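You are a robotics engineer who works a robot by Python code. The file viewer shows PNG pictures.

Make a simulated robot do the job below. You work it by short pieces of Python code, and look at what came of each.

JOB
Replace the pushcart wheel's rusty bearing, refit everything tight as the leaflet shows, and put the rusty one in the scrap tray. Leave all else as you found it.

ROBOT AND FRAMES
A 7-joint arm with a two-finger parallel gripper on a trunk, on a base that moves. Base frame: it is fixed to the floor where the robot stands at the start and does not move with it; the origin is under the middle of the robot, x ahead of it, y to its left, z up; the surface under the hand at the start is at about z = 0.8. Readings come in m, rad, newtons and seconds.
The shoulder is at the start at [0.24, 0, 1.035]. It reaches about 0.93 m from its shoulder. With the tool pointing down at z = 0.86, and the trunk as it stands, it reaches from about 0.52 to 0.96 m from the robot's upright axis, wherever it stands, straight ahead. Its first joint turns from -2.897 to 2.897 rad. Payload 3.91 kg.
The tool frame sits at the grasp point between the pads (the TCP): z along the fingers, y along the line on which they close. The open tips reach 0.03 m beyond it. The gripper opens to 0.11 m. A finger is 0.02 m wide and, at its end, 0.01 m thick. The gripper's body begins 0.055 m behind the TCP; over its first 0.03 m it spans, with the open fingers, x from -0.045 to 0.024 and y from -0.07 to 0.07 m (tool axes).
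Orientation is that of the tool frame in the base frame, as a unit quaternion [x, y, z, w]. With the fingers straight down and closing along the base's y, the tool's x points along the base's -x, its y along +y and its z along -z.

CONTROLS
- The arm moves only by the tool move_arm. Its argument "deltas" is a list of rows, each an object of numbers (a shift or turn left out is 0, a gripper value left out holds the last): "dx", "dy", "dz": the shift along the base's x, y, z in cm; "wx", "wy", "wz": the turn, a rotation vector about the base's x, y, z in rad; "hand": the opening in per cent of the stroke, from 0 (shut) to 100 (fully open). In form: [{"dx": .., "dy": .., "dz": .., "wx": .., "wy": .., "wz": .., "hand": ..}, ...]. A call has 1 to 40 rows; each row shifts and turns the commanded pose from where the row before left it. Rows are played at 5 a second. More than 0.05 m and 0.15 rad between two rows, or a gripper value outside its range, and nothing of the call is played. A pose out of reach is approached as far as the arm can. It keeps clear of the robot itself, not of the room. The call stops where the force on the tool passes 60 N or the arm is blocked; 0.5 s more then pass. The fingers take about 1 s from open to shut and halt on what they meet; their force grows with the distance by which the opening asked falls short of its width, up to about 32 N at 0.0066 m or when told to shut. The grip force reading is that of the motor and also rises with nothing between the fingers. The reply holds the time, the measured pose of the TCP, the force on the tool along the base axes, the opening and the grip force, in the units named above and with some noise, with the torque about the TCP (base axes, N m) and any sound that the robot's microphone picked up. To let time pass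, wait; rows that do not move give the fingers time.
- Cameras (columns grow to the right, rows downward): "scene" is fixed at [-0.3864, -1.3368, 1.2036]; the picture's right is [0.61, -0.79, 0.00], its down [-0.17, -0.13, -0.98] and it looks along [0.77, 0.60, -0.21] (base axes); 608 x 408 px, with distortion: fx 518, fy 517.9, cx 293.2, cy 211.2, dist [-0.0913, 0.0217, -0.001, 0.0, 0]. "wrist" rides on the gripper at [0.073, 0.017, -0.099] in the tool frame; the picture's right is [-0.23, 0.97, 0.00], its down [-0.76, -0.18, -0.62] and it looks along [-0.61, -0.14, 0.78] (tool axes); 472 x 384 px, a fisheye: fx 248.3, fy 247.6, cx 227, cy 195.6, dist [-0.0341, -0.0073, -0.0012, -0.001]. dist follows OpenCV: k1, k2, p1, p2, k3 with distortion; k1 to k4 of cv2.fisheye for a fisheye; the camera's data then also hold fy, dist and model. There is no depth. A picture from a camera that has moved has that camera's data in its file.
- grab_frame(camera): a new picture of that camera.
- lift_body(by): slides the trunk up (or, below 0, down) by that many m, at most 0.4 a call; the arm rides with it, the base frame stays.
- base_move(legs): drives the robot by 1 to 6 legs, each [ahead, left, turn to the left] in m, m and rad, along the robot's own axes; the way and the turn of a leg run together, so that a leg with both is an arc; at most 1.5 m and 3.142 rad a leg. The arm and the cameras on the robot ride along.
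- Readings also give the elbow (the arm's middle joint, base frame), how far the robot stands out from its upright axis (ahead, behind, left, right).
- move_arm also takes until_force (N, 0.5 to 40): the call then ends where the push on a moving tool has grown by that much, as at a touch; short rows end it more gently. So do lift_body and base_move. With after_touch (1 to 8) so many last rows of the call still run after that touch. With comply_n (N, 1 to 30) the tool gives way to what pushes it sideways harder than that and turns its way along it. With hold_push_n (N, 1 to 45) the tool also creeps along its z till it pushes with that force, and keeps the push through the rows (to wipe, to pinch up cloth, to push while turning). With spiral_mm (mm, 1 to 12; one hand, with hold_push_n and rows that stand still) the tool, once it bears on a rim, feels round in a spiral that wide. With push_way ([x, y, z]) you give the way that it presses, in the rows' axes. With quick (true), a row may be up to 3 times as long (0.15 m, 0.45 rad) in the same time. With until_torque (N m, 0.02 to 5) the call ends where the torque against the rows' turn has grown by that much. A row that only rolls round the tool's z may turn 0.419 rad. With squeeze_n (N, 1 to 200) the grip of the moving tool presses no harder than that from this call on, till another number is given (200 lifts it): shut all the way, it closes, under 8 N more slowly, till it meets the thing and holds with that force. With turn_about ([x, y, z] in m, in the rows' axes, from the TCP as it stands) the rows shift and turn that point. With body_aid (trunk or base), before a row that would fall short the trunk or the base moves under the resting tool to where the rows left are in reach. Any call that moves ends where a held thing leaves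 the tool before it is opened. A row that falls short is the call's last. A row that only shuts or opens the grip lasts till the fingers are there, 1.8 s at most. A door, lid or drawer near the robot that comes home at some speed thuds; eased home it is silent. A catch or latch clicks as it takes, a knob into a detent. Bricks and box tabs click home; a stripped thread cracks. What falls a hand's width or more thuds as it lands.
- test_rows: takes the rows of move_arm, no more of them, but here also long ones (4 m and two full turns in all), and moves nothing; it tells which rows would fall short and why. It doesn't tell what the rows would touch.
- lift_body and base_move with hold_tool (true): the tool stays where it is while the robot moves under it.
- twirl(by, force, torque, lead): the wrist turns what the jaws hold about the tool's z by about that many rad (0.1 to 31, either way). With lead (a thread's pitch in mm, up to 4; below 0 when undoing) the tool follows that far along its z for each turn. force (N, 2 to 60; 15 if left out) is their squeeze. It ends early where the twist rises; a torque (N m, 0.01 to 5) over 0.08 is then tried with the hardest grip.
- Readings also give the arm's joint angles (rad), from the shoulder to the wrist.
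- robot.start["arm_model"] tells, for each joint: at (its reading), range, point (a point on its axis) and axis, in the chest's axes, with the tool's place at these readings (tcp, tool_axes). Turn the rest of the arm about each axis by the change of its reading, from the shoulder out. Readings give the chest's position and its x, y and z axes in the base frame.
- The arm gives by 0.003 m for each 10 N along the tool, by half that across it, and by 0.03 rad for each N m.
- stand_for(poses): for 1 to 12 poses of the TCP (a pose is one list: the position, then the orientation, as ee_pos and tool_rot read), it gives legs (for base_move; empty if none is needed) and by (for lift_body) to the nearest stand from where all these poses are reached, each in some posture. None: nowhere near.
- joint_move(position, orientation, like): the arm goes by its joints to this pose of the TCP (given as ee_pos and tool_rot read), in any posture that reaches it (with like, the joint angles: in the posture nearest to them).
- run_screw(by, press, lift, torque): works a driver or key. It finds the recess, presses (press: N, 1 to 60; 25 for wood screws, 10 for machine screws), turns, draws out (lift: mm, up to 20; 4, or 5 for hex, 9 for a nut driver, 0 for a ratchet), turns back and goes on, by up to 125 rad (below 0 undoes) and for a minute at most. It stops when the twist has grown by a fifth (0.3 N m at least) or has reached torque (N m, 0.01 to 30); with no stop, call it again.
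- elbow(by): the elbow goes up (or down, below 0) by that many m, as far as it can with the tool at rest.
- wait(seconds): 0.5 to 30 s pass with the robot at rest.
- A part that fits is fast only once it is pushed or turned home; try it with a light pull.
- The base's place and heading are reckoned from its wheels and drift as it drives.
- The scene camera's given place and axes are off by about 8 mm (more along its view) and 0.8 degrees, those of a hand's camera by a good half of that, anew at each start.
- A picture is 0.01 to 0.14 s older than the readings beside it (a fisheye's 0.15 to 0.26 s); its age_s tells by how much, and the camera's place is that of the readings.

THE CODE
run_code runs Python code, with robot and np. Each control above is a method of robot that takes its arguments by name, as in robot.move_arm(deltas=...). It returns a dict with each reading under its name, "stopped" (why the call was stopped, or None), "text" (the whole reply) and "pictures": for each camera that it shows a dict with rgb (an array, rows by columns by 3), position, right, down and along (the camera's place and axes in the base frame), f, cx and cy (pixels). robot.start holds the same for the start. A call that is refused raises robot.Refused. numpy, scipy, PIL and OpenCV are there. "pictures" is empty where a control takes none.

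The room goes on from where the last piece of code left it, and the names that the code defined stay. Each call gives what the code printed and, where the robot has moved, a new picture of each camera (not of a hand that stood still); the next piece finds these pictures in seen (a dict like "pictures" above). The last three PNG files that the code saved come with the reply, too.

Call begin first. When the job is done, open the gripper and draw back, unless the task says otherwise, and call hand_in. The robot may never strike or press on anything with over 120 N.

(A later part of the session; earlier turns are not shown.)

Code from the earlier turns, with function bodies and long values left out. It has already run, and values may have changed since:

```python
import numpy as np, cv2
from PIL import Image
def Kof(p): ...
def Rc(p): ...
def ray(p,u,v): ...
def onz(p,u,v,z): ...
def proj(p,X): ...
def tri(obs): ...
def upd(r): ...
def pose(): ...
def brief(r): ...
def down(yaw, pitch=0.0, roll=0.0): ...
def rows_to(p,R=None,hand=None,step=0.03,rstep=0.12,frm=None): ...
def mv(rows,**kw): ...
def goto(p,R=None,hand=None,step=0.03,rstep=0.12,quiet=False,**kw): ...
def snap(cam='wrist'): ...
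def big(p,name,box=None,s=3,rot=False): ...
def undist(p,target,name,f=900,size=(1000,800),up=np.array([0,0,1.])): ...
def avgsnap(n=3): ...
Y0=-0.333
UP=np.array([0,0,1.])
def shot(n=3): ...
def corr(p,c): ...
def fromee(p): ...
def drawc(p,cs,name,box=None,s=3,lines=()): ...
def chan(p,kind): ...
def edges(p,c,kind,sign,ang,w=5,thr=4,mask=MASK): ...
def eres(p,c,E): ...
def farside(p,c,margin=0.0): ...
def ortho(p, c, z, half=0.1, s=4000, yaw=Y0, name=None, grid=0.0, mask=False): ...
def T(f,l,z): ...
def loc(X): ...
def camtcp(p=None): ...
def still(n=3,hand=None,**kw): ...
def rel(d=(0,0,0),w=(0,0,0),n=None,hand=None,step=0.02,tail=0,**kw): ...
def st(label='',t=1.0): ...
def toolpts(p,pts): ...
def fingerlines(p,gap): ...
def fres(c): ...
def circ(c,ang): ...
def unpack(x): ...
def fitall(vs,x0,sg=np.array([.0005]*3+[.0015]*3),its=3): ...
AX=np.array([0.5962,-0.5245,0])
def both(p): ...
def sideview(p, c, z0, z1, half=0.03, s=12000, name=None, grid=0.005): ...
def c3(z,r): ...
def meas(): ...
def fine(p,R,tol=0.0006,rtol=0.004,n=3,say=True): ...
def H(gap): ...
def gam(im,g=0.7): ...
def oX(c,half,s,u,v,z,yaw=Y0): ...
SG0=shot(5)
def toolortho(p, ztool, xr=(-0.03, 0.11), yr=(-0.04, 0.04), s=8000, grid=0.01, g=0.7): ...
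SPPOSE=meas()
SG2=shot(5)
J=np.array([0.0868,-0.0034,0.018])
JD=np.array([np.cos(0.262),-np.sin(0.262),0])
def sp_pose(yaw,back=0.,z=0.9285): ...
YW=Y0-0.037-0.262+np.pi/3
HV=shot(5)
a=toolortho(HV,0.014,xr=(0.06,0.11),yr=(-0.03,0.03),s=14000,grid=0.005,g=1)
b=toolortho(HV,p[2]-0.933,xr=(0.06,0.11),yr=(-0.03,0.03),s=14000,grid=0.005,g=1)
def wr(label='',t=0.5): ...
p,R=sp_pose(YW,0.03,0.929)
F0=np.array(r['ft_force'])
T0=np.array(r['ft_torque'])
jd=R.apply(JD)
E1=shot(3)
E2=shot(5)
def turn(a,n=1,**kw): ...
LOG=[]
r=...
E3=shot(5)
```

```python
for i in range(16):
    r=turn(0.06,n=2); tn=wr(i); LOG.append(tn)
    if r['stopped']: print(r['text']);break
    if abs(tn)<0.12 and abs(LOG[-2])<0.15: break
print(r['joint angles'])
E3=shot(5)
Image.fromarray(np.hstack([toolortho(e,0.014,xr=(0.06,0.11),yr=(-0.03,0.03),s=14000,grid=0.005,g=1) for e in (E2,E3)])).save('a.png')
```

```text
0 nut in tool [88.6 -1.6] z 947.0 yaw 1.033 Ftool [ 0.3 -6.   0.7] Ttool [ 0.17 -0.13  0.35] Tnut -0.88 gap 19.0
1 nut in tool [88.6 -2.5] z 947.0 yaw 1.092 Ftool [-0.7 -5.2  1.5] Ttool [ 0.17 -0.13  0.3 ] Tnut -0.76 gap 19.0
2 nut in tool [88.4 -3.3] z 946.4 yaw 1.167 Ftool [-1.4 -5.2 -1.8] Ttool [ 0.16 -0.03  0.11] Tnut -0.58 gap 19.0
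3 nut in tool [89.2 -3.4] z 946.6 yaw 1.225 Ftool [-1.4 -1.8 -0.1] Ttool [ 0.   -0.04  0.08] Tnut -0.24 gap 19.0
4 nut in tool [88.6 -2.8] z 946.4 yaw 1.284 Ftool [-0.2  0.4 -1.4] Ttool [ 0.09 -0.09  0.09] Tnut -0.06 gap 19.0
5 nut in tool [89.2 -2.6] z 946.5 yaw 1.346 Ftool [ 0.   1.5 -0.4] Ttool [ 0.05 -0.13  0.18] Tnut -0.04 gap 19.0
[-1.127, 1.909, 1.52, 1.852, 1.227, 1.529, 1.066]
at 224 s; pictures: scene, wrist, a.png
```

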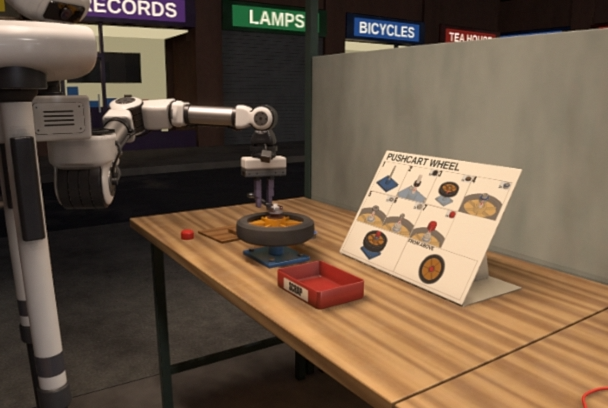

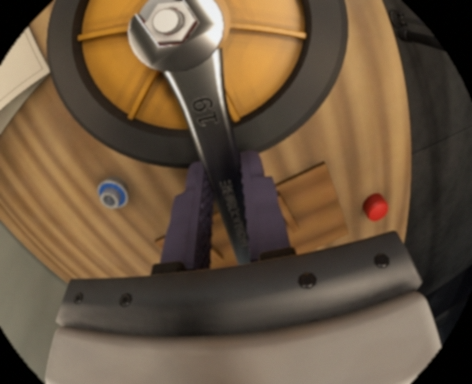

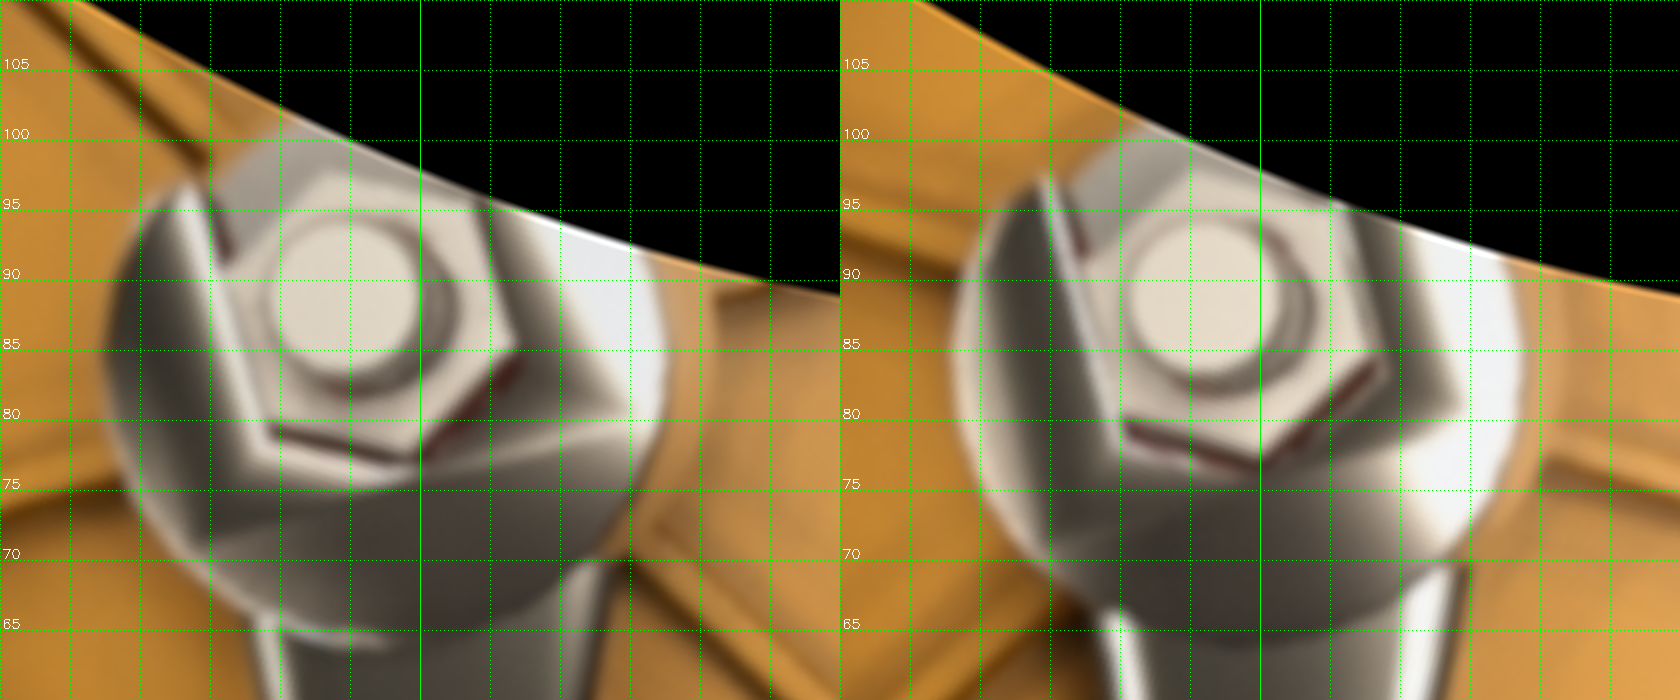

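```python
for i in range(4):
    r=turn(0.125,n=3); tn=wr(i)
r=turn(-0.025); wr()
p,R=meas(); r=rel(-R.apply(JD)*0.03,n=10,until_force=6); print(r['stopped']); wr('off')
r=rel([0,0,0.04]); 
SG3=shot(4)
Image.fromarray(np.hstack([toolortho(SG2,0.014),toolortho(SG3,0.014)])).save('a.png')
```

```text
0 nut in tool [89.4 -2.6] z 947.1 yaw 1.472 Ftool [1.  1.7 0.7] Ttool [ 0.05 -0.12  0.05] Tnut 0.11 gap 19.0
1 nut in tool [89.5 -3.6] z 947.4 yaw 1.591 Ftool [ 1.   3.2 -0.6] Ttool [-0.01 -0.11  0.25] Tnut 0.04 gap 19.0
2 nut in tool [89.3 -3.3] z 948.7 yaw 1.721 Ftool [-0.9  0.9 -0.7] Ttool [ 0.04 -0.11  0.16] Tnut -0.09 gap 19.0
3 nut in tool [89.8 -3.3] z 946.7 yaw 1.848 Ftool [ 1.   0.  -1.8] Ttool [ 0.06 -0.01  0.11] Tnut -0.10 gap 18.8
 nut in tool [89.5 -3.2] z 947.4 yaw 1.827 Ftool [-0.6  1.4 -1.4] Ttool [ 0.04 -0.01  0.13] Tnut -0.01 gap 18.8
None
off nut in tool [117.7 -11.3] z 946.9 yaw 1.826 Ftool [ 0.7  0.4 -0.9] Ttool [ 0.05 -0.02 -0.  ] Tnut 0.05 gap 18.8
at 234 s; pictures: scene, wrist, a.png
```

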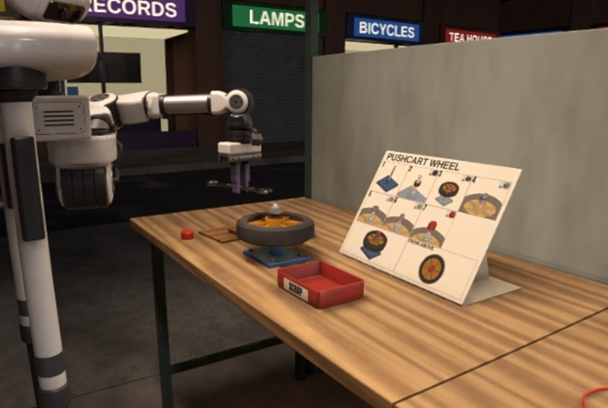

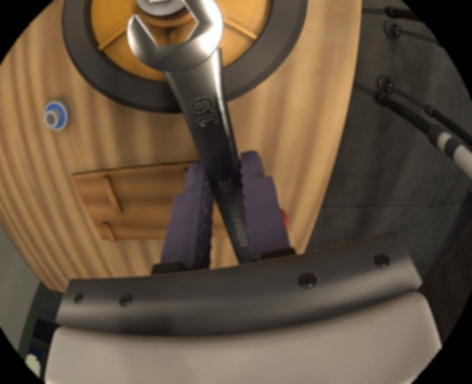

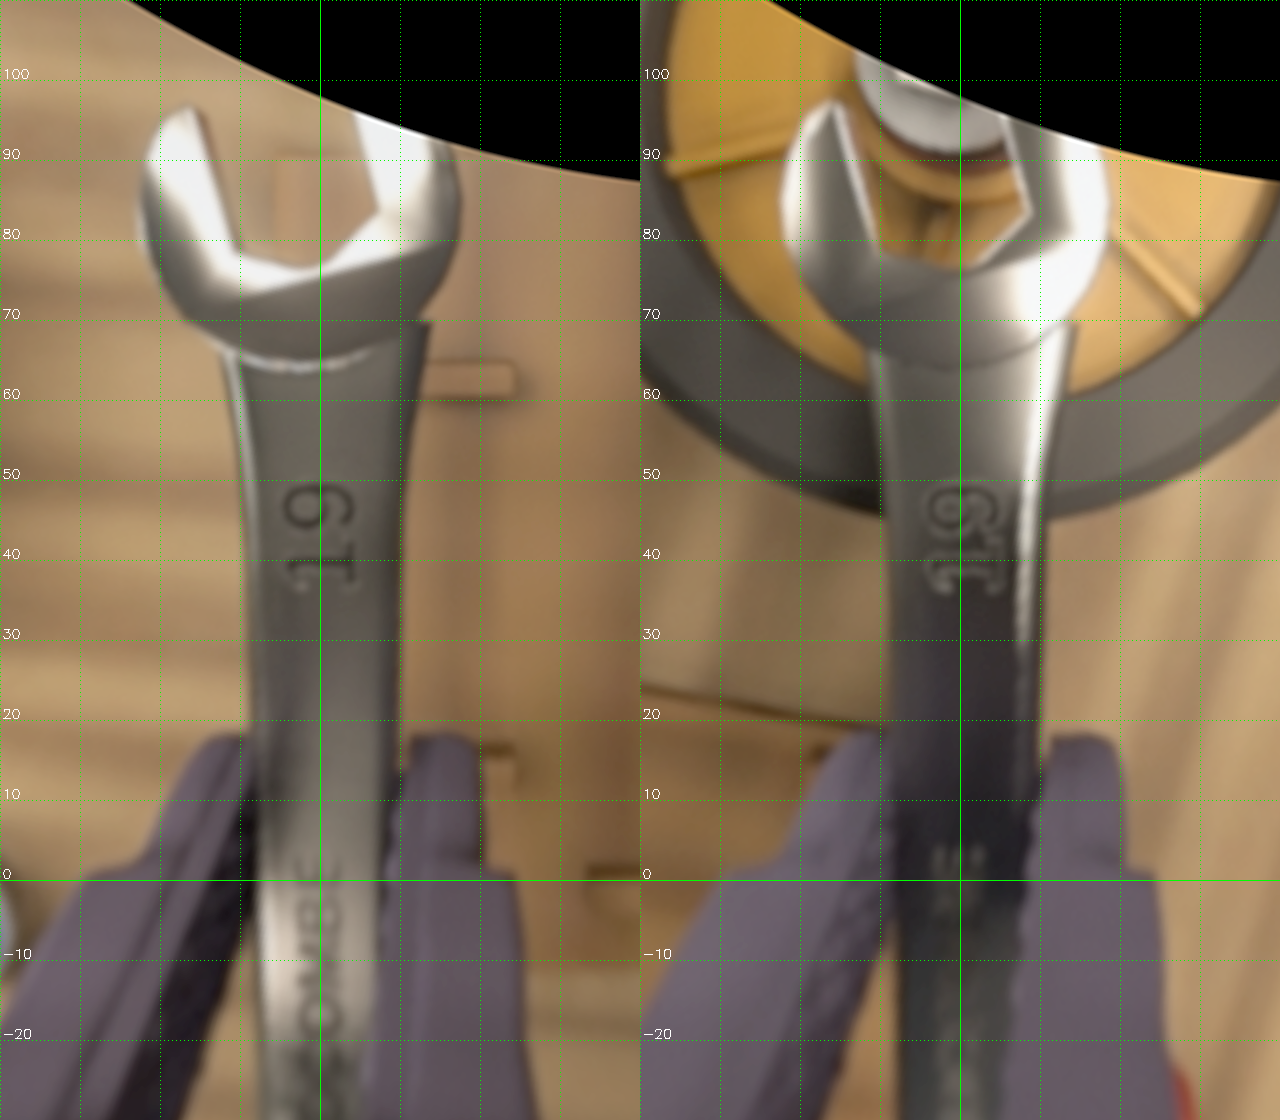

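```python
def put_spanner():
    p,R=SPPOSE
    goto(p+UP*0.15,R); goto(p+UP*0.02,R); fine(p+UP*0.01,R)
    r=rel([0,0,-0.014],n=10,until_force=3); print(r['stopped']); st('set')
    still(6,hand=H(0.04)); e=shot(3)
    rel([0,0,0.03],n=4)
    return e
e=put_spanner()
Image.fromarray(np.hstack([toolortho(SG0,0.014),toolortho(e,0.014)])).save('a.png')
goto(T(0.05,0.24,1.0),down(Y0+0.07))
goto(T(0,0,1.0),down(Y0))
goto(T(0,0,0.975),down(Y0))
N3=shot(5); ortho(both(N3),AX,0.9335,0.03,15000,name='b.png',grid=0.005)
```

```text
t 237.8 pos [0.7229, -0.3116, 0.9894] z [ 0.01  -0.003 -1.   ] yaw-0.265 F [-0.4, -0.1, -1.5] T [0.01, -0.02, 0.03] gap 0.0188 gf 32.3 stop None
t 239.2 pos [0.7232, -0.312, 0.8578] z [ 0.001 -0.008 -1.   ] yaw-0.263 F [0.5, 0.5, -1.6] T [0.01, 0.02, 0.02] gap 0.0188 gf 31.4 stop None
fine ee [ 51.2 242.3 849.9] cam [ 52.1 240.  848.2] tilt [4.2 3. ] yaw 0.074 Fflz [-0.4 -0.  -2.4] T [-0.03 -0.    0.02] gap 18.8 gf 32.1
stopped in row 9: the force on the tool changed by as much as was asked; the commanded pose now lies on the row's line, as far along as the tool got
set ee [ 52.5 241.5 839. ] cam [ 50.7 240.5 840.1] tilt [5.7 0.4] yaw 0.074 Fflz [-0.7  0.2 -0.5] T [-0.02 -0.12 -0.01] gap 18.8 gf 32.4
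t 251.8 pos [0.72, -0.3137, 0.9998] z [ 0.006 -0.003 -1.   ] yaw-0.267 F [0.0, -0.8, -0.2] T [0.02, 0.01, 0.0] gap 0.0399 gf 0.1 stop None
t 254.0 pos [0.5978, -0.5231, 1.001] z [-0.006  0.001 -1.   ] yaw-0.334 F [0.0, -0.3, 0.5] T [-0.01, -0.02, 0.01] gap 0.0399 gf 0.0 stop None
t 254.7 pos [0.5975, -0.5259, 0.9734] z [-0.001  0.006 -1.   ] yaw-0.334 F [0.0, 0.8, -1.3] T [0.02, -0.01, 0.01] gap 0.0399 gf 0.1 stop None
at 255 s; pictures: scene, wrist, a.png, b.png
```

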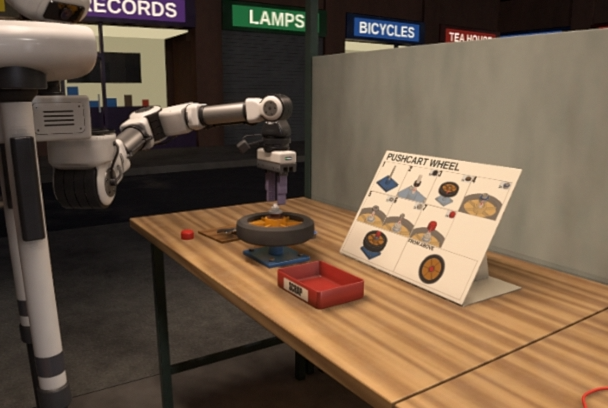

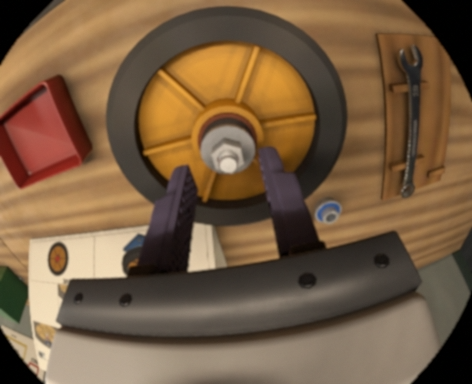

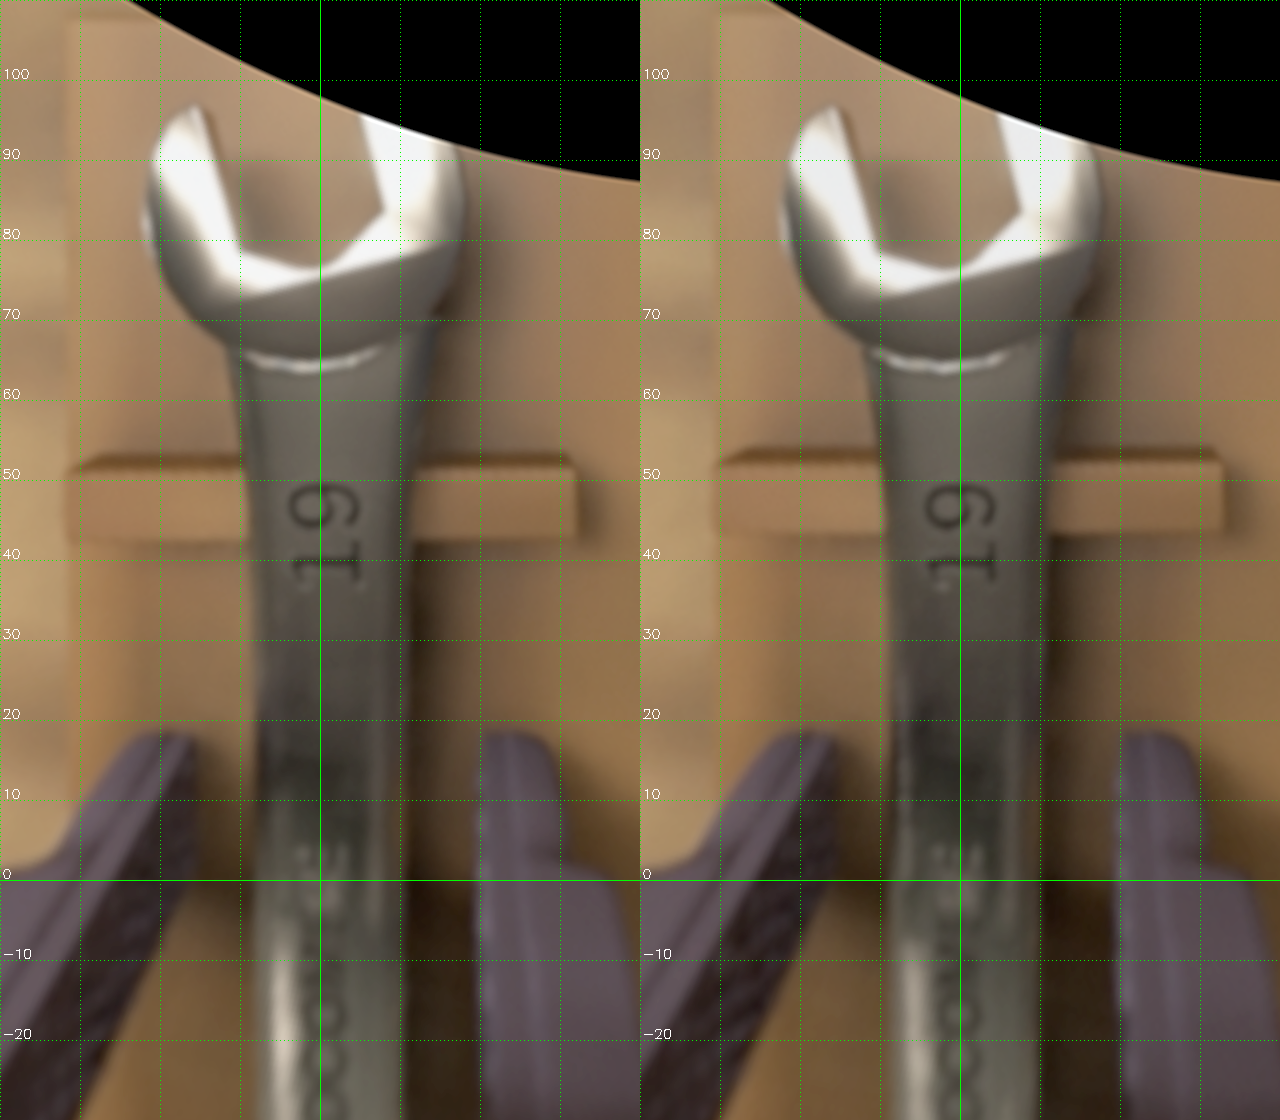

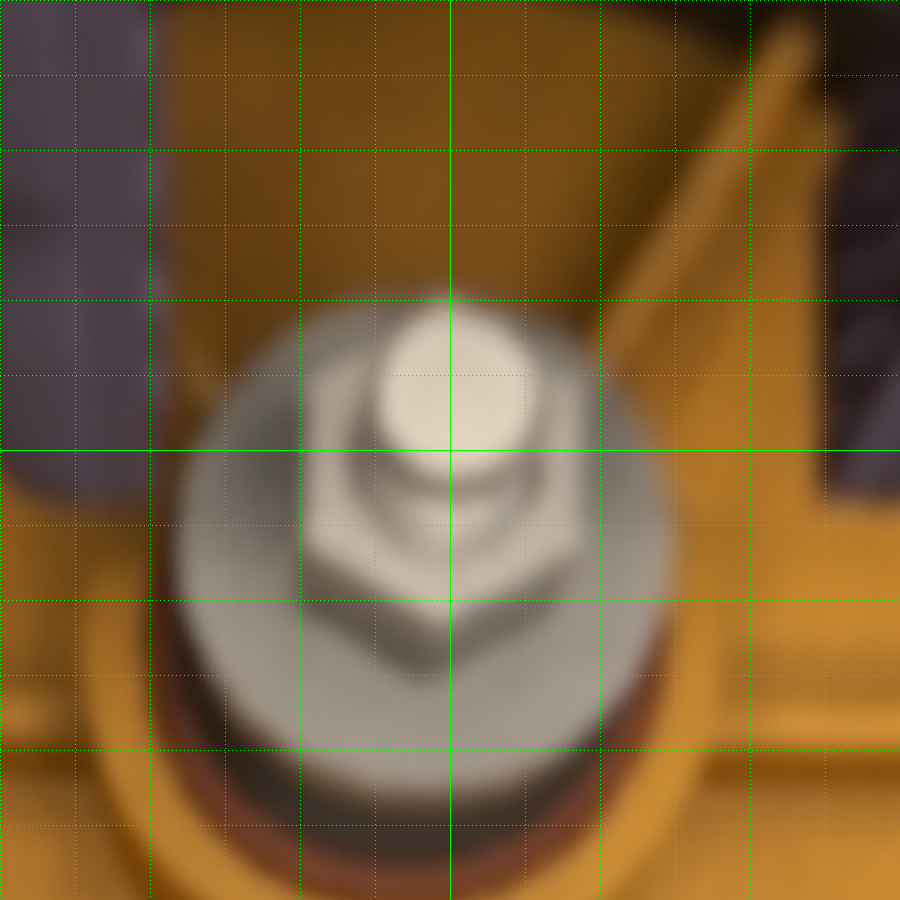

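```python
goto(T(0,0,0.965),down(Y0-0.01),hand=H(0.03))
fine(T(0,0,0.9555),down(Y0-0.01))
r=still(6,hand=0,squeeze_n=15); st('grip')
G0=shot(4)
r=upd(robot.twirl(by=-9.42,force=15,lead=-1.75)); print(r['text']); st()
G1=shot(4)
def crop(p,box=(175,120,285,230),s=6,g=0.8): return gam(np.array(Image.fromarray(p['rgb']).crop(box).resize(((box[2]-box[0])*s,(box[3]-box[1])*s),Image.BICUBIC)),g)
Image.fromarray(np.hstack([crop(G0),crop(G1)])).save('a.png')
```

```text
t 255.9 pos [0.5943, -0.5245, 0.9648] z [ 0.004 -0.003 -1.   ] yaw-0.342 F [0.2, -0.2, 0.0] T [0.02, 0.0, 0.04] gap 0.03 gf 0.1 stop None
fine ee [ -0.9   0.1 955.2] cam [ -1.4  -0.7 954.6] tilt [5.7 1.1] yaw -0.018 Fflz [-0.2 -0.5 -0.8] T [-0.    0.01  0.  ] gap 30.0 gf 0.1
grip ee [ -0.8   0.2 955.2] cam [ -1.   -1.2 955.1] tilt [ 2.  -0.3] yaw -0.011 Fflz [-3.4  1.7 -0.2] T [0.05 0.02 0.02] gap 18.8 gf 15.5
time_s: 297.8
ee_pos: [0.5952, -0.5254, 0.9567]
tool_rot: [0.984, -0.178, 0.002, -0.001]
ft_force: [0.1, -0.7, -0.5]
mean force: [0.16, 0.05, 0.05]
ft_torque: [0.02, -0.01, 0.03]
finger_gap: 0.0296
grasp_force: 0.0
joint angles: [-0.963, 1.74, 1.351, 1.934, 1.337, 1.712, -0.983]
elbow: [0.4811, -0.1853, 1.1038]
trunk travel left (down, up): [-0.55, 0.133]
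robot x, y, heading: [-0.0474, -0.2852, -0.331]
stands out: [0.79, 0.34, 0.34, 0.34]
chest position: [0.0803, -0.3331, 1.0348]
chest axes: [[0.9443, -0.3292, 0.0], [0.3292, 0.9443, 0.0], [0.0, 0.0, 1.0]]
fingers rolled: -9.425
strokes: 4
 ee [ -0.7  -1.2 956.7] cam [ -1.9  -0.6 956.9] tilt [4.2 2.4] yaw 3.117 Fflz [0.4 0.4 0.8] T [ 0.   -0.01 -0.03] gap 29.6 gf 0.0
at 299 s; pictures: scene, wrist, a.png
```

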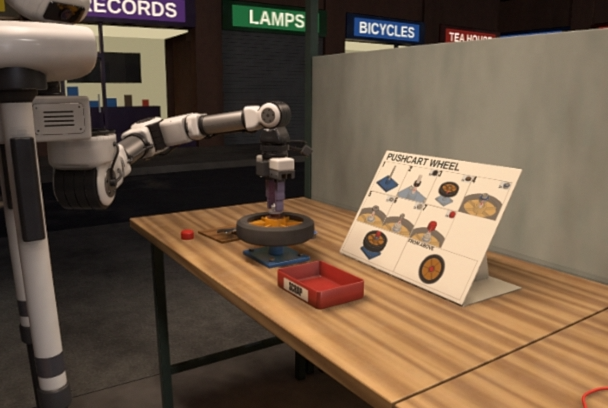

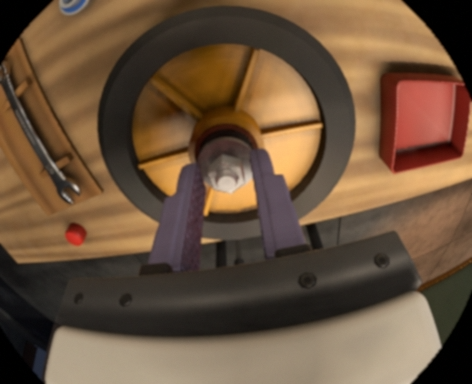

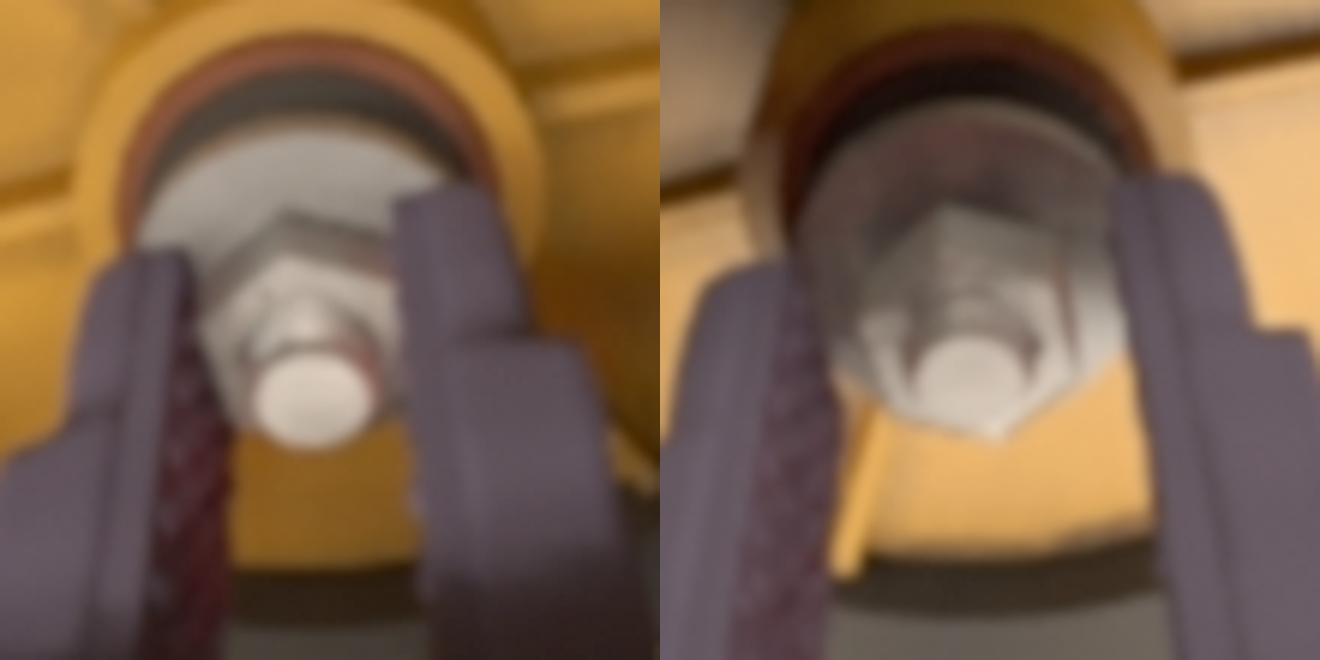

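```python
fine(T(0,0,0.958),down(Y0+3.13))
r=upd(robot.twirl(by=-18.85,force=15,lead=-1.75)); print(r['text']); st()
G2=shot(4)
Image.fromarray(np.hstack([crop(G1),crop(G2)])).save('a.png')
```

```text
fine ee [  1.3   0.5 957.9] cam [  1.5  -0.1 958.6] tilt [ 1.7 -1.3] yaw 3.128 Fflz [ 0.4 -0.7 -1. ] T [-0.02  0.   -0.05] gap 29.6 gf 0.2
time_s: 370.5
ee_pos: [0.597, -0.5244, 0.9693]
tool_rot: [0.763, 0.646, -0.008, 0.005]
ft_force: [-0.5, 0.6, -0.3]
ft_torque: [0.03, -0.03, 0.03]
finger_gap: 0.0188
grasp_force: 15.7
joint angles: [-1.012, 2.082, 1.552, 1.92, 1.07, 1.405, -2.613]
elbow: [0.442, -0.1958, 1.2077]
trunk travel left (down, up): [-0.55, 0.132]
robot x, y, heading: [-0.0474, -0.2852, -0.331]
stands out: [0.749, 0.34, 0.34, 0.34]
chest position: [0.0803, -0.3331, 1.0344]
chest axes: [[0.9443, -0.3292, 0.0], [0.3292, 0.9443, 0.0], [0.0, 0.0, 1.0]]
fingers rolled: -17.453
strokes: 7
stopped: it has come off its thread and is still held
 ee [  0.7   0.5 969.2] cam [ -0.9  -1.4 968. ] tilt [  0.4 -19.5] yaw -1.405 Fflz [ 0.7 -0.2 -0.4] T [-0.01 -0.    0.  ] gap 18.8 gf 15.6
at 372 s; pictures: scene, wrist, a.png
```

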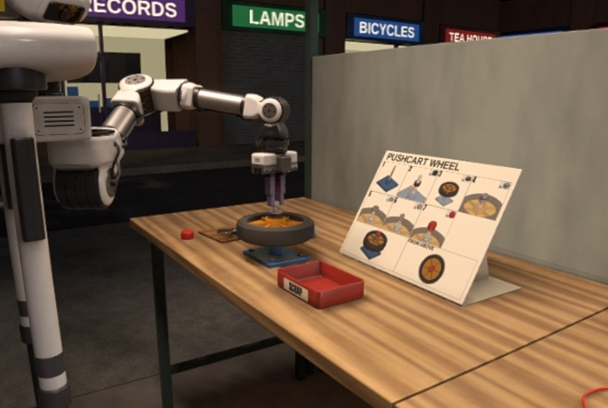

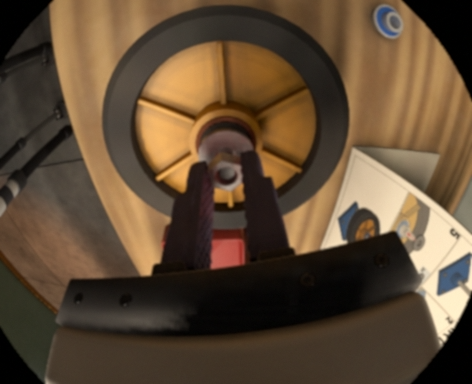

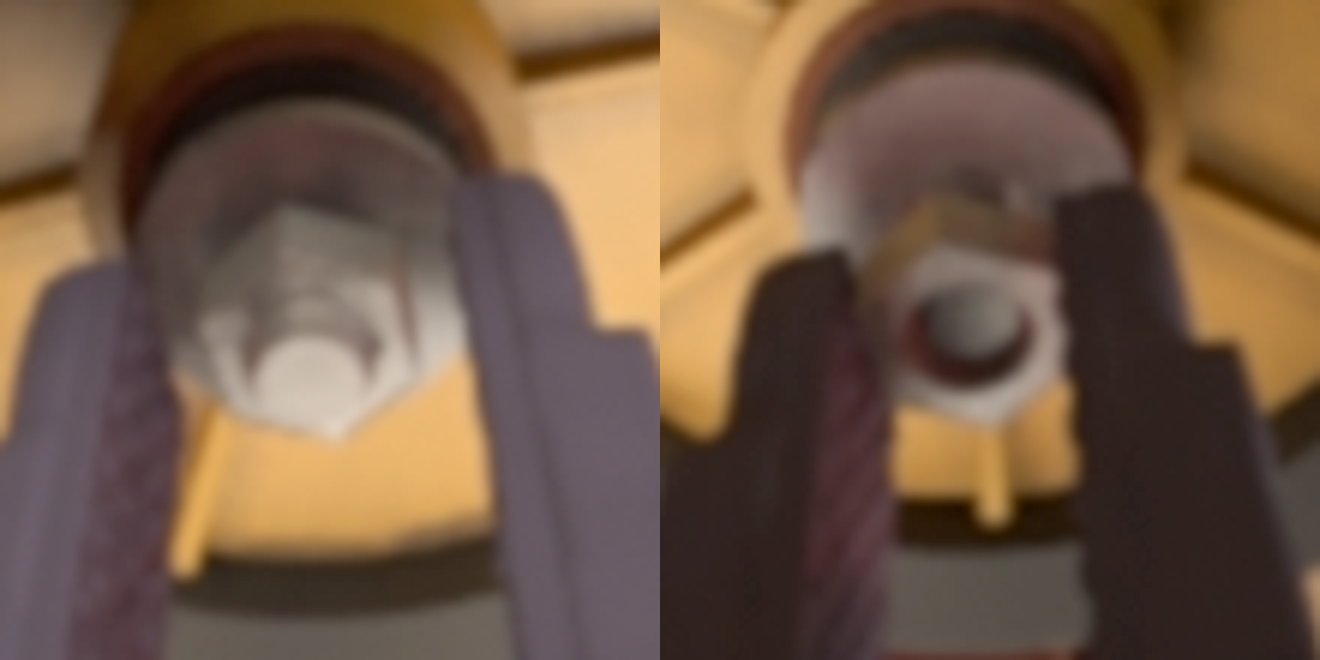

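```python
r=rel([0,0,0.02],n=10,until_force=4);print(r['stopped']); st()
G3=shot(4)
r=rel([0,0,0.02])
goto(T(0,0,1.01),down(Y0+2.5),rstep=0.14)
goto(T(0,0,1.01),down(Y0),rstep=0.14)
G4=shot(4)
Image.fromarray(np.hstack([crop(G3),crop(G4)])).save('a.png')
```

```text
None
 ee [ -1.1   0.5 988.8] cam [ -1.   -2.6 988.3] tilt [ -0.1 -20.3] yaw -1.406 Fflz [-0.4 -1.  -0.1] T [-0.03 -0.01 -0.02] gap 18.8 gf 16.1
t 380.3 pos [0.5953, -0.5241, 1.0094] z [-0.004  0.002 -1.   ] yaw2.165 F [0.1, -1.3, -0.6] T [0.01, 0.0, 0.03] gap 0.0188 gf 15.5 stop None
t 384.3 pos [0.5952, -0.5238, 1.0097] z [-0.    -0.002 -1.   ] yaw-0.332 F [0.2, 0.1, 0.2] T [0.01, 0.01, 0.01] gap 0.0188 gf 16.0 stop None
at 385 s; pictures: scene, wrist, a.png
```

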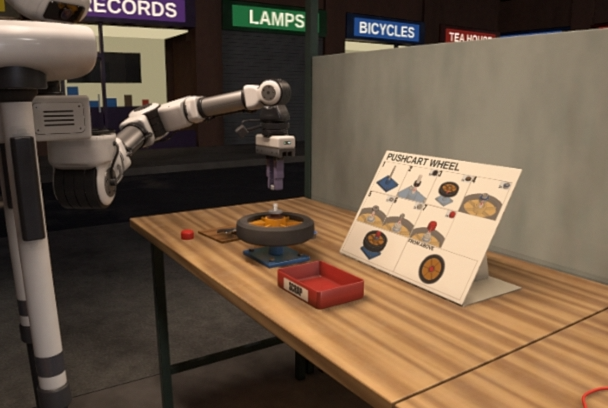

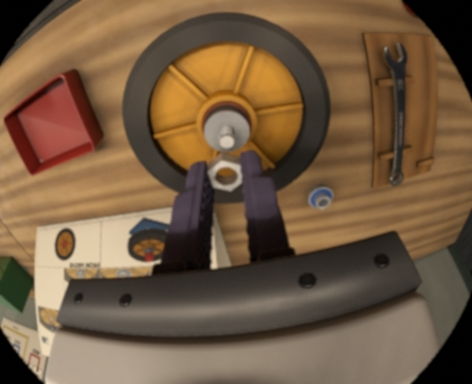

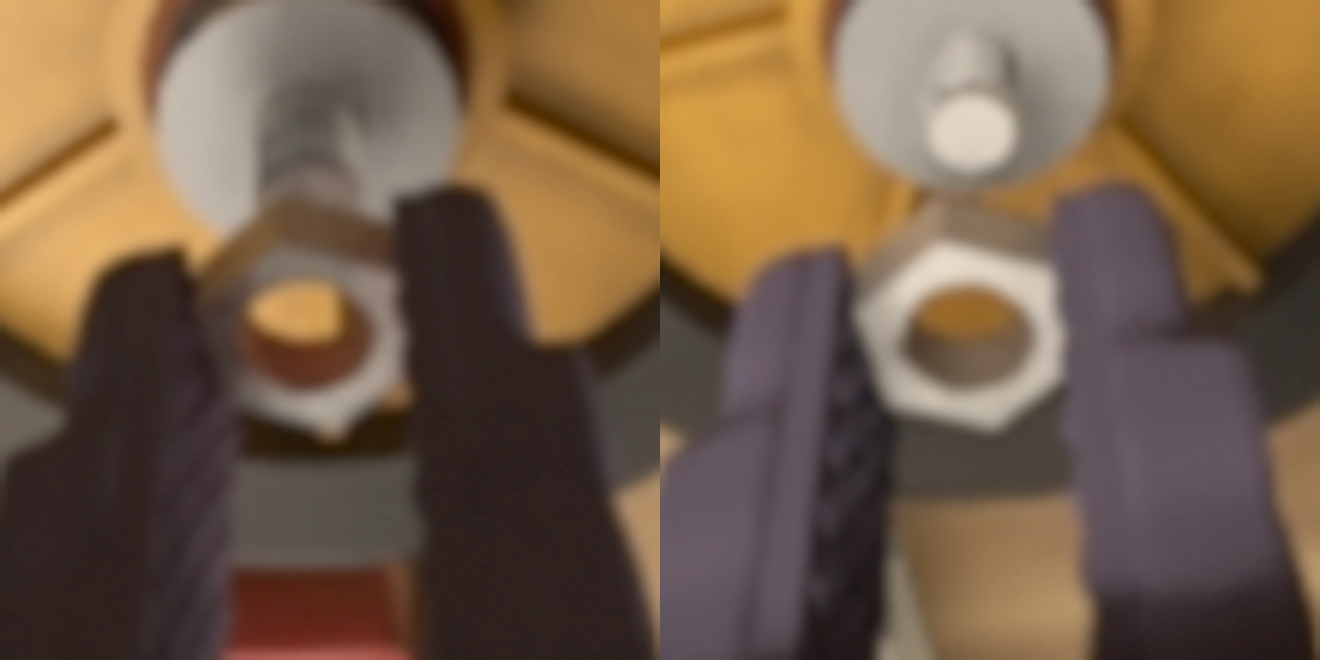

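```python
goto(T(-0.12,0.20,1.0),down(Y0))
goto(T(-0.12,0.20,0.85),down(Y0))
fine(T(-0.12,0.20,0.841),down(Y0))
r=rel([0,0,-0.015],n=12,until_force=2.5);print(r['stopped']); st('down')
NUTPOS=meas()[0]
a=shot(3)
still(5,hand=H(0.035)); NUTREST=shot(4)
rel([0,0,0.02],n=3)
Image.fromarray(np.hstack([crop(a),crop(NUTREST)])).save('a.png')
goto(T(-0.12,0.20,1.0),down(Y0),hand=H(0.052))
goto(T(0,0,1.0),down(Y0))
goto(T(-0.02,0,0.985),down(Y0,0.85))
A2=shot(6); sideview(both(A2),AX,0.89,0.955,s=14000,name='b.png')
goto(T(0,0,0.985),down(Y0,0))
```

```text
t 386.9 pos [0.5503, -0.2969, 1.0025] z [-0.002 -0.002 -1.   ] yaw-0.332 F [-0.4, -0.6, 0.4] T [-0.01, -0.02, -0.05] gap 0.0188 gf 16.3 stop None
t 388.5 pos [0.5474, -0.297, 0.8464] z [-0.002  0.    -1.   ] yaw-0.330 F [-0.1, -0.5, -0.7] T [0.02, 0.01, 0.02] gap 0.0188 gf 16.0 stop None
fine ee [-119.5  200.3  840.4] cam [-120.1  199.5  839.5] tilt [-0.2 -0.6] yaw 0.005 Fflz [ 0.1 -0.3  0.3] T [0.01 0.   0.04] gap 18.8 gf 15.7
stopped in row 10: the force on the tool changed by as much as was asked; the commanded pose now lies on the row's line, as far along as the tool got
down ee [-120.2  202.   829.3] cam [-119.3  199.9  830.8] tilt [ 0.2 -1. ] yaw 0.005 Fflz [ 0.2 -0.3  0. ] T [ 0.01 -0.01  0.01] gap 18.8 gf 15.7
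t 401.0 pos [0.5479, -0.2961, 1.0008] z [ 0.004 -0.001 -1.   ] yaw-0.336 F [0.3, 0.4, 0.2] T [0.01, -0.03, -0.02] gap 0.0523 gf 0.0 stop None
t 403.1 pos [0.5962, -0.5253, 0.9977] z [-0.001  0.006 -1.   ] yaw-0.327 F [-0.9, -0.7, -0.1] T [-0.03, -0.01, -0.01] gap 0.0523 gf 0.0 stop None
t 405.2 pos [0.5781, -0.519, 0.9864] z [ 0.711 -0.252 -0.656] yaw-0.342 F [-0.6, -0.1, 0.1] T [-0.01, 0.0, 0.01] gap 0.0523 gf 0.1 stop None
t 407.7 pos [0.5953, -0.5249, 0.9854] z [ 0.002  0.002 -1.   ] yaw-0.338 F [-0.9, 0.6, -0.3] T [-0.01, -0.03, 0.01] gap 0.0523 gf 0.2 stop None
at 408 s; pictures: scene, wrist, a.png, b.png
```

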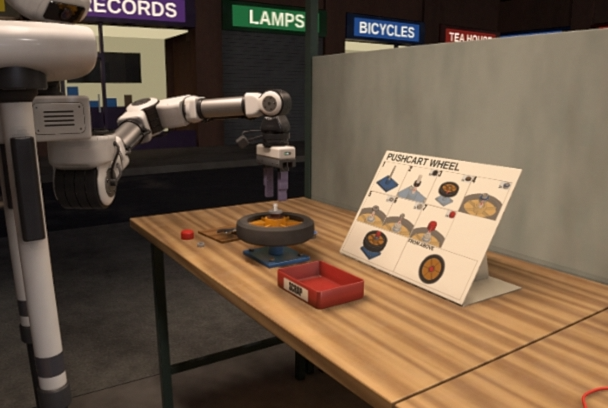

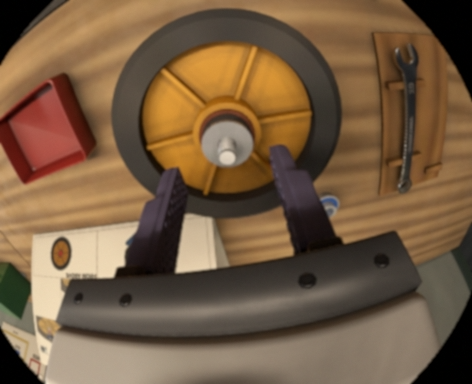

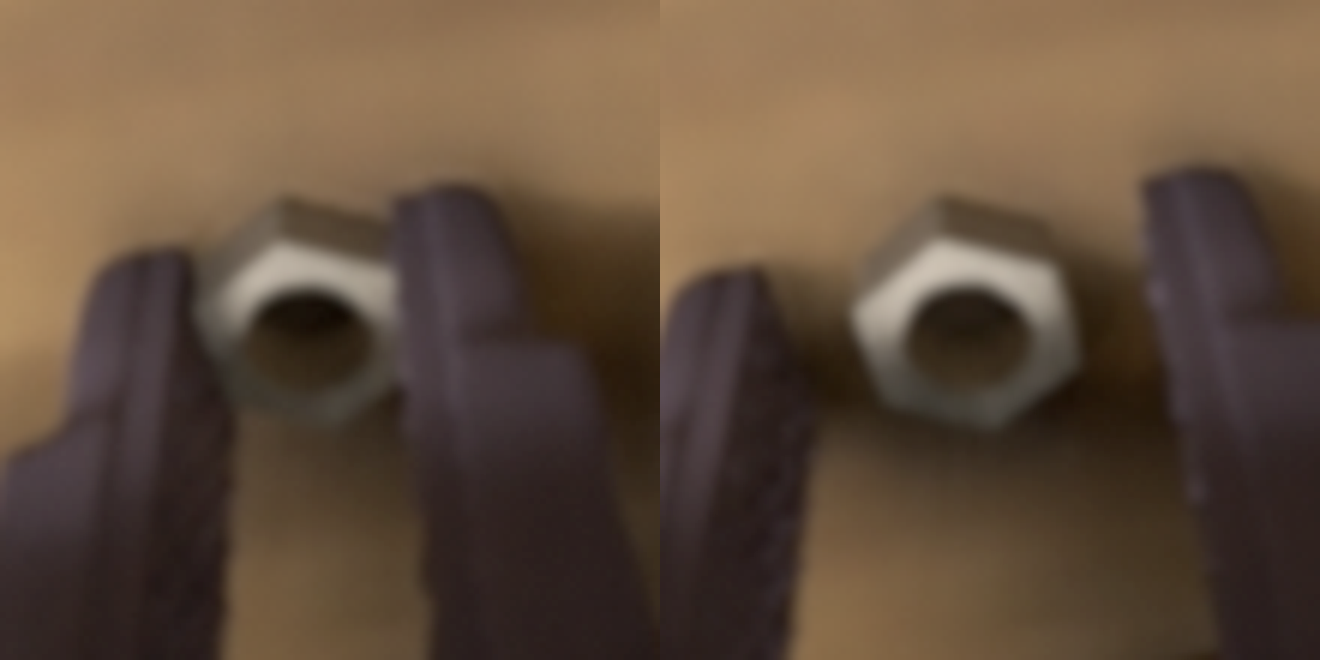

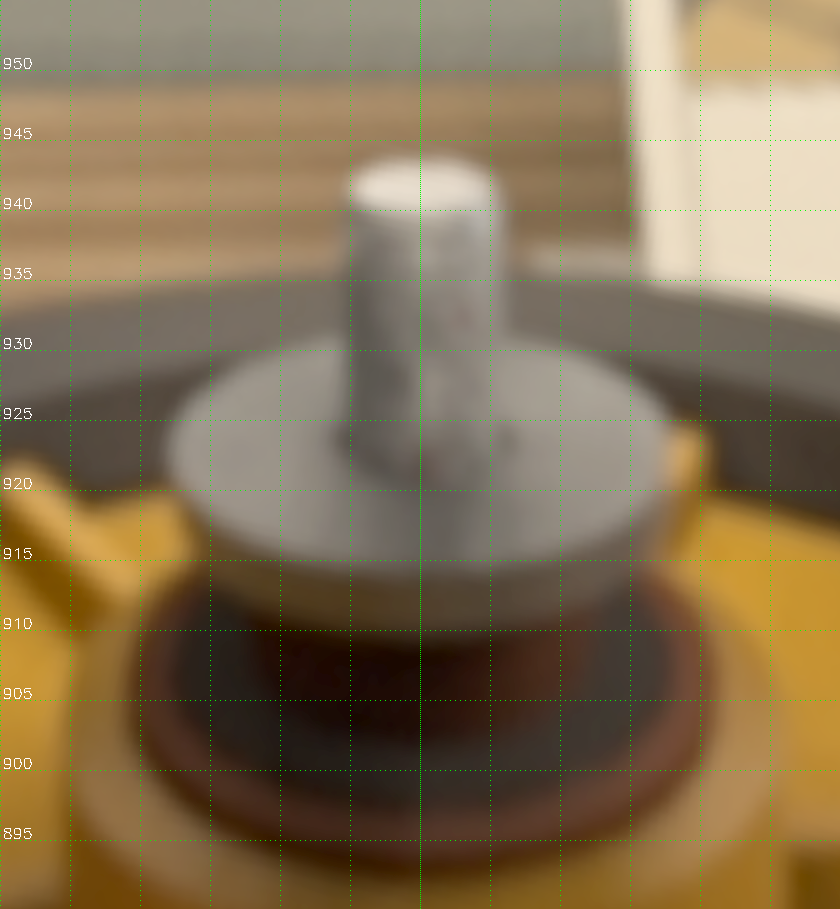

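```python
goto(T(0,0,0.96),down(Y0))
fine(T(0,0,0.9465),down(Y0))
WA0=shot(4)
r=still(6,hand=0,squeeze_n=15); st('grip')
WA1=shot(4)
r=rel([0,0,0.03],n=15,until_force=4);print(r['stopped']); st()
WA2=shot(4)
Image.fromarray(np.hstack([crop(e,s=5) for e in(WA0,WA1,WA2)])).save('a.png')
```

```text
t 408.3 pos [0.5965, -0.5246, 0.9559] z [-0.005 -0.003 -1.   ] yaw-0.327 F [-0.1, 0.2, 0.7] T [-0.03, -0.03, -0.01] gap 0.0523 gf 0.0 stop None
fine ee [  1.5  -0.4 947.5] cam [  0.5   0.1 946.6] tilt [0.4 1. ] yaw -0.000 Fflz [ 0.8 -0.4  0.7] T [ 0.03 -0.01 -0.03] gap 52.3 gf 0.0
grip ee [  1.5  -0.2 947.6] cam [  0.5   0.2 946.7] tilt [0.5 1.2] yaw -0.000 Fflz [0.3 0.7 0.2] T [ 0.02  0.02 -0.01] gap 35.4 gf 14.9
None
 ee [ -0.4   0.4 978.1] cam [ -0.9  -0.5 976.8] tilt [-0.6  1.5] yaw 0.000 Fflz [-0.7 -0.2 -0.4] T [-0.03  0.01 -0.03] gap 35.4 gf 15.0
at 422 s; pictures: scene, wrist, a.png
```

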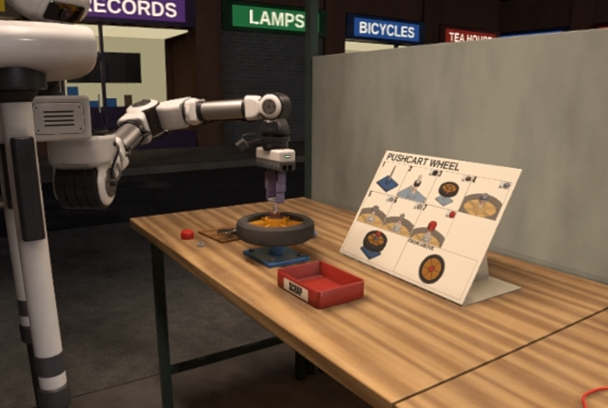

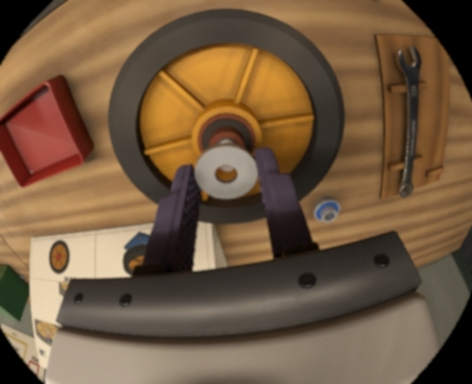

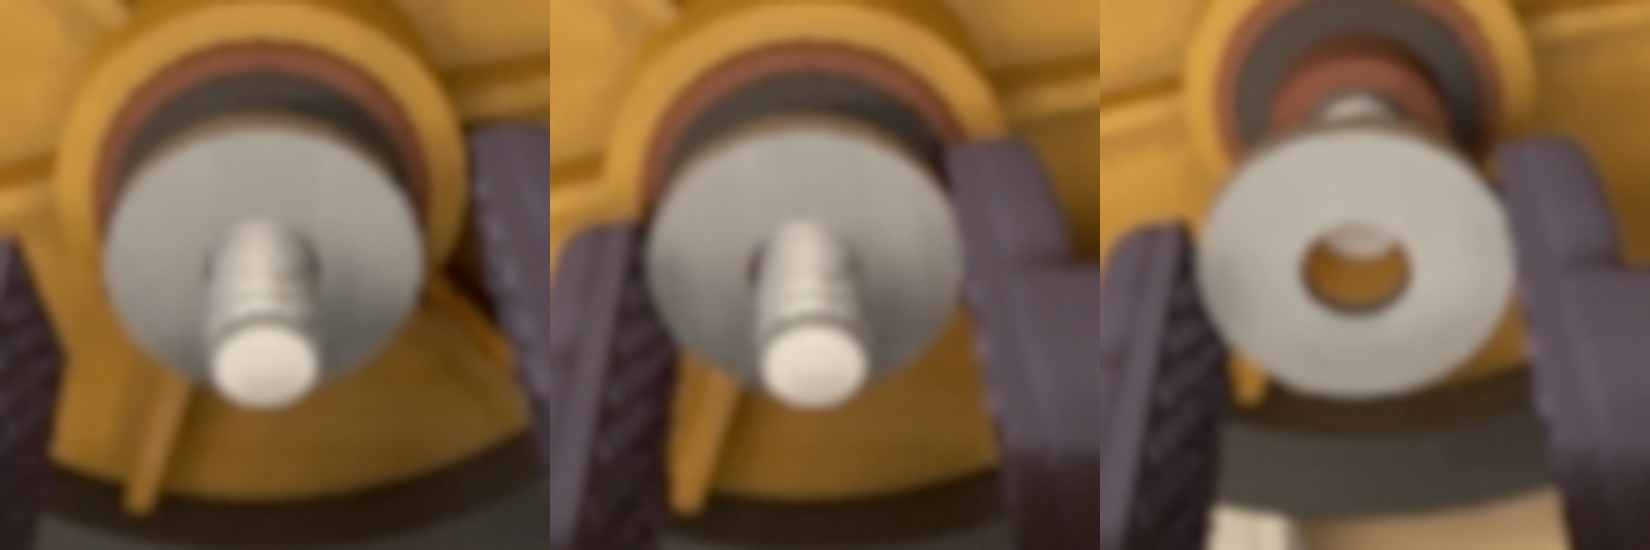

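```python
rel([0,0,0.025])
goto(T(-0.12,0.20,1.0),down(Y0))
goto(T(-0.12,0.20,0.86),down(Y0))
fine(np.r_[NUTPOS[:2],0.846],down(Y0))
r=rel([0,0,-0.014],n=12,until_force=2.5);print(r['stopped']); st('down')
WASHPOS=meas()[0]
a=shot(3)
still(5,hand=H(0.052)); WASHREST=shot(4)
rel([0,0,0.02],n=3); b=shot(3)
Image.fromarray(np.hstack([crop(a,s=5),crop(WASHREST,s=5),crop(b,box=(175,90,285,200),s=5)])).save('a.png')
goto(T(-0.12,0.20,1.0),down(Y0),hand=H(0.045))
goto(T(0,0,1.0),down(Y0))
goto(T(-0.02,0,0.985),down(Y0,0.85))
A3=shot(6); sideview(both(A3),AX,0.89,0.955,s=14000,name='b.png')
goto(T(0,0,0.985),down(Y0,0))
```

```text
t 424.5 pos [0.5474, -0.2977, 0.9988] z [ 0.     0.002 -1.   ] yaw-0.332 F [-0.2, 0.7, 0.3] T [0.0, -0.04, 0.05] gap 0.0354 gf 15.2 stop None
t 425.8 pos [0.5493, -0.2937, 0.8592] z [ 0.     0.002 -1.   ] yaw-0.332 F [-0.7, 0.2, -0.8] T [0.03, -0.02, 0.01] gap 0.0354 gf 15.3 stop None
fine ee [-120.9  200.7  849. ] cam [-121.8  200.5  847.2] tilt [0.2 1.2] yaw 0.002 Fflz [-0.  -0.9 -0.7] T [ 0.04 -0.04 -0.02] gap 35.4 gf 14.7
stopped in row 10: the force on the tool changed by as much as was asked; the commanded pose now lies on the row's line, as far along as the tool got
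down ee [-121.2  199.8  837.3] cam [-121.5  199.5  837.3] tilt [ 6.7 -3.7] yaw 0.000 Fflz [0.3 0.2 0.3] T [ 0.02 -0.    0.02] gap 35.4 gf 15.6
t 438.1 pos [0.5484, -0.2959, 1.0028] z [ 0.004 -0.001 -1.   ] yaw-0.332 F [-0.8, 1.3, 0.2] T [0.02, 0.0, -0.04] gap 0.0449 gf 0.0 stop None
t 440.1 pos [0.5929, -0.5242, 0.9996] z [-0.001  0.004 -1.   ] yaw-0.338 F [0.5, 0.1, -0.5] T [-0.01, -0.01, 0.03] gap 0.0449 gf 0.1 stop None
t 442.1 pos [0.5797, -0.5177, 0.9838] z [ 0.707 -0.249 -0.662] yaw-0.336 F [0.4, 0.1, 1.0] T [-0.03, -0.01, 0.03] gap 0.0449 gf 0.1 stop None
t 444.5 pos [0.5974, -0.5255, 0.9842] z [-0.002  0.    -1.   ] yaw-0.339 F [0.6, 0.4, 0.4] T [-0.03, 0.03, 0.0] gap 0.0449 gf 0.1 stop None
at 444 s; pictures: scene, wrist, a.png, b.png
```

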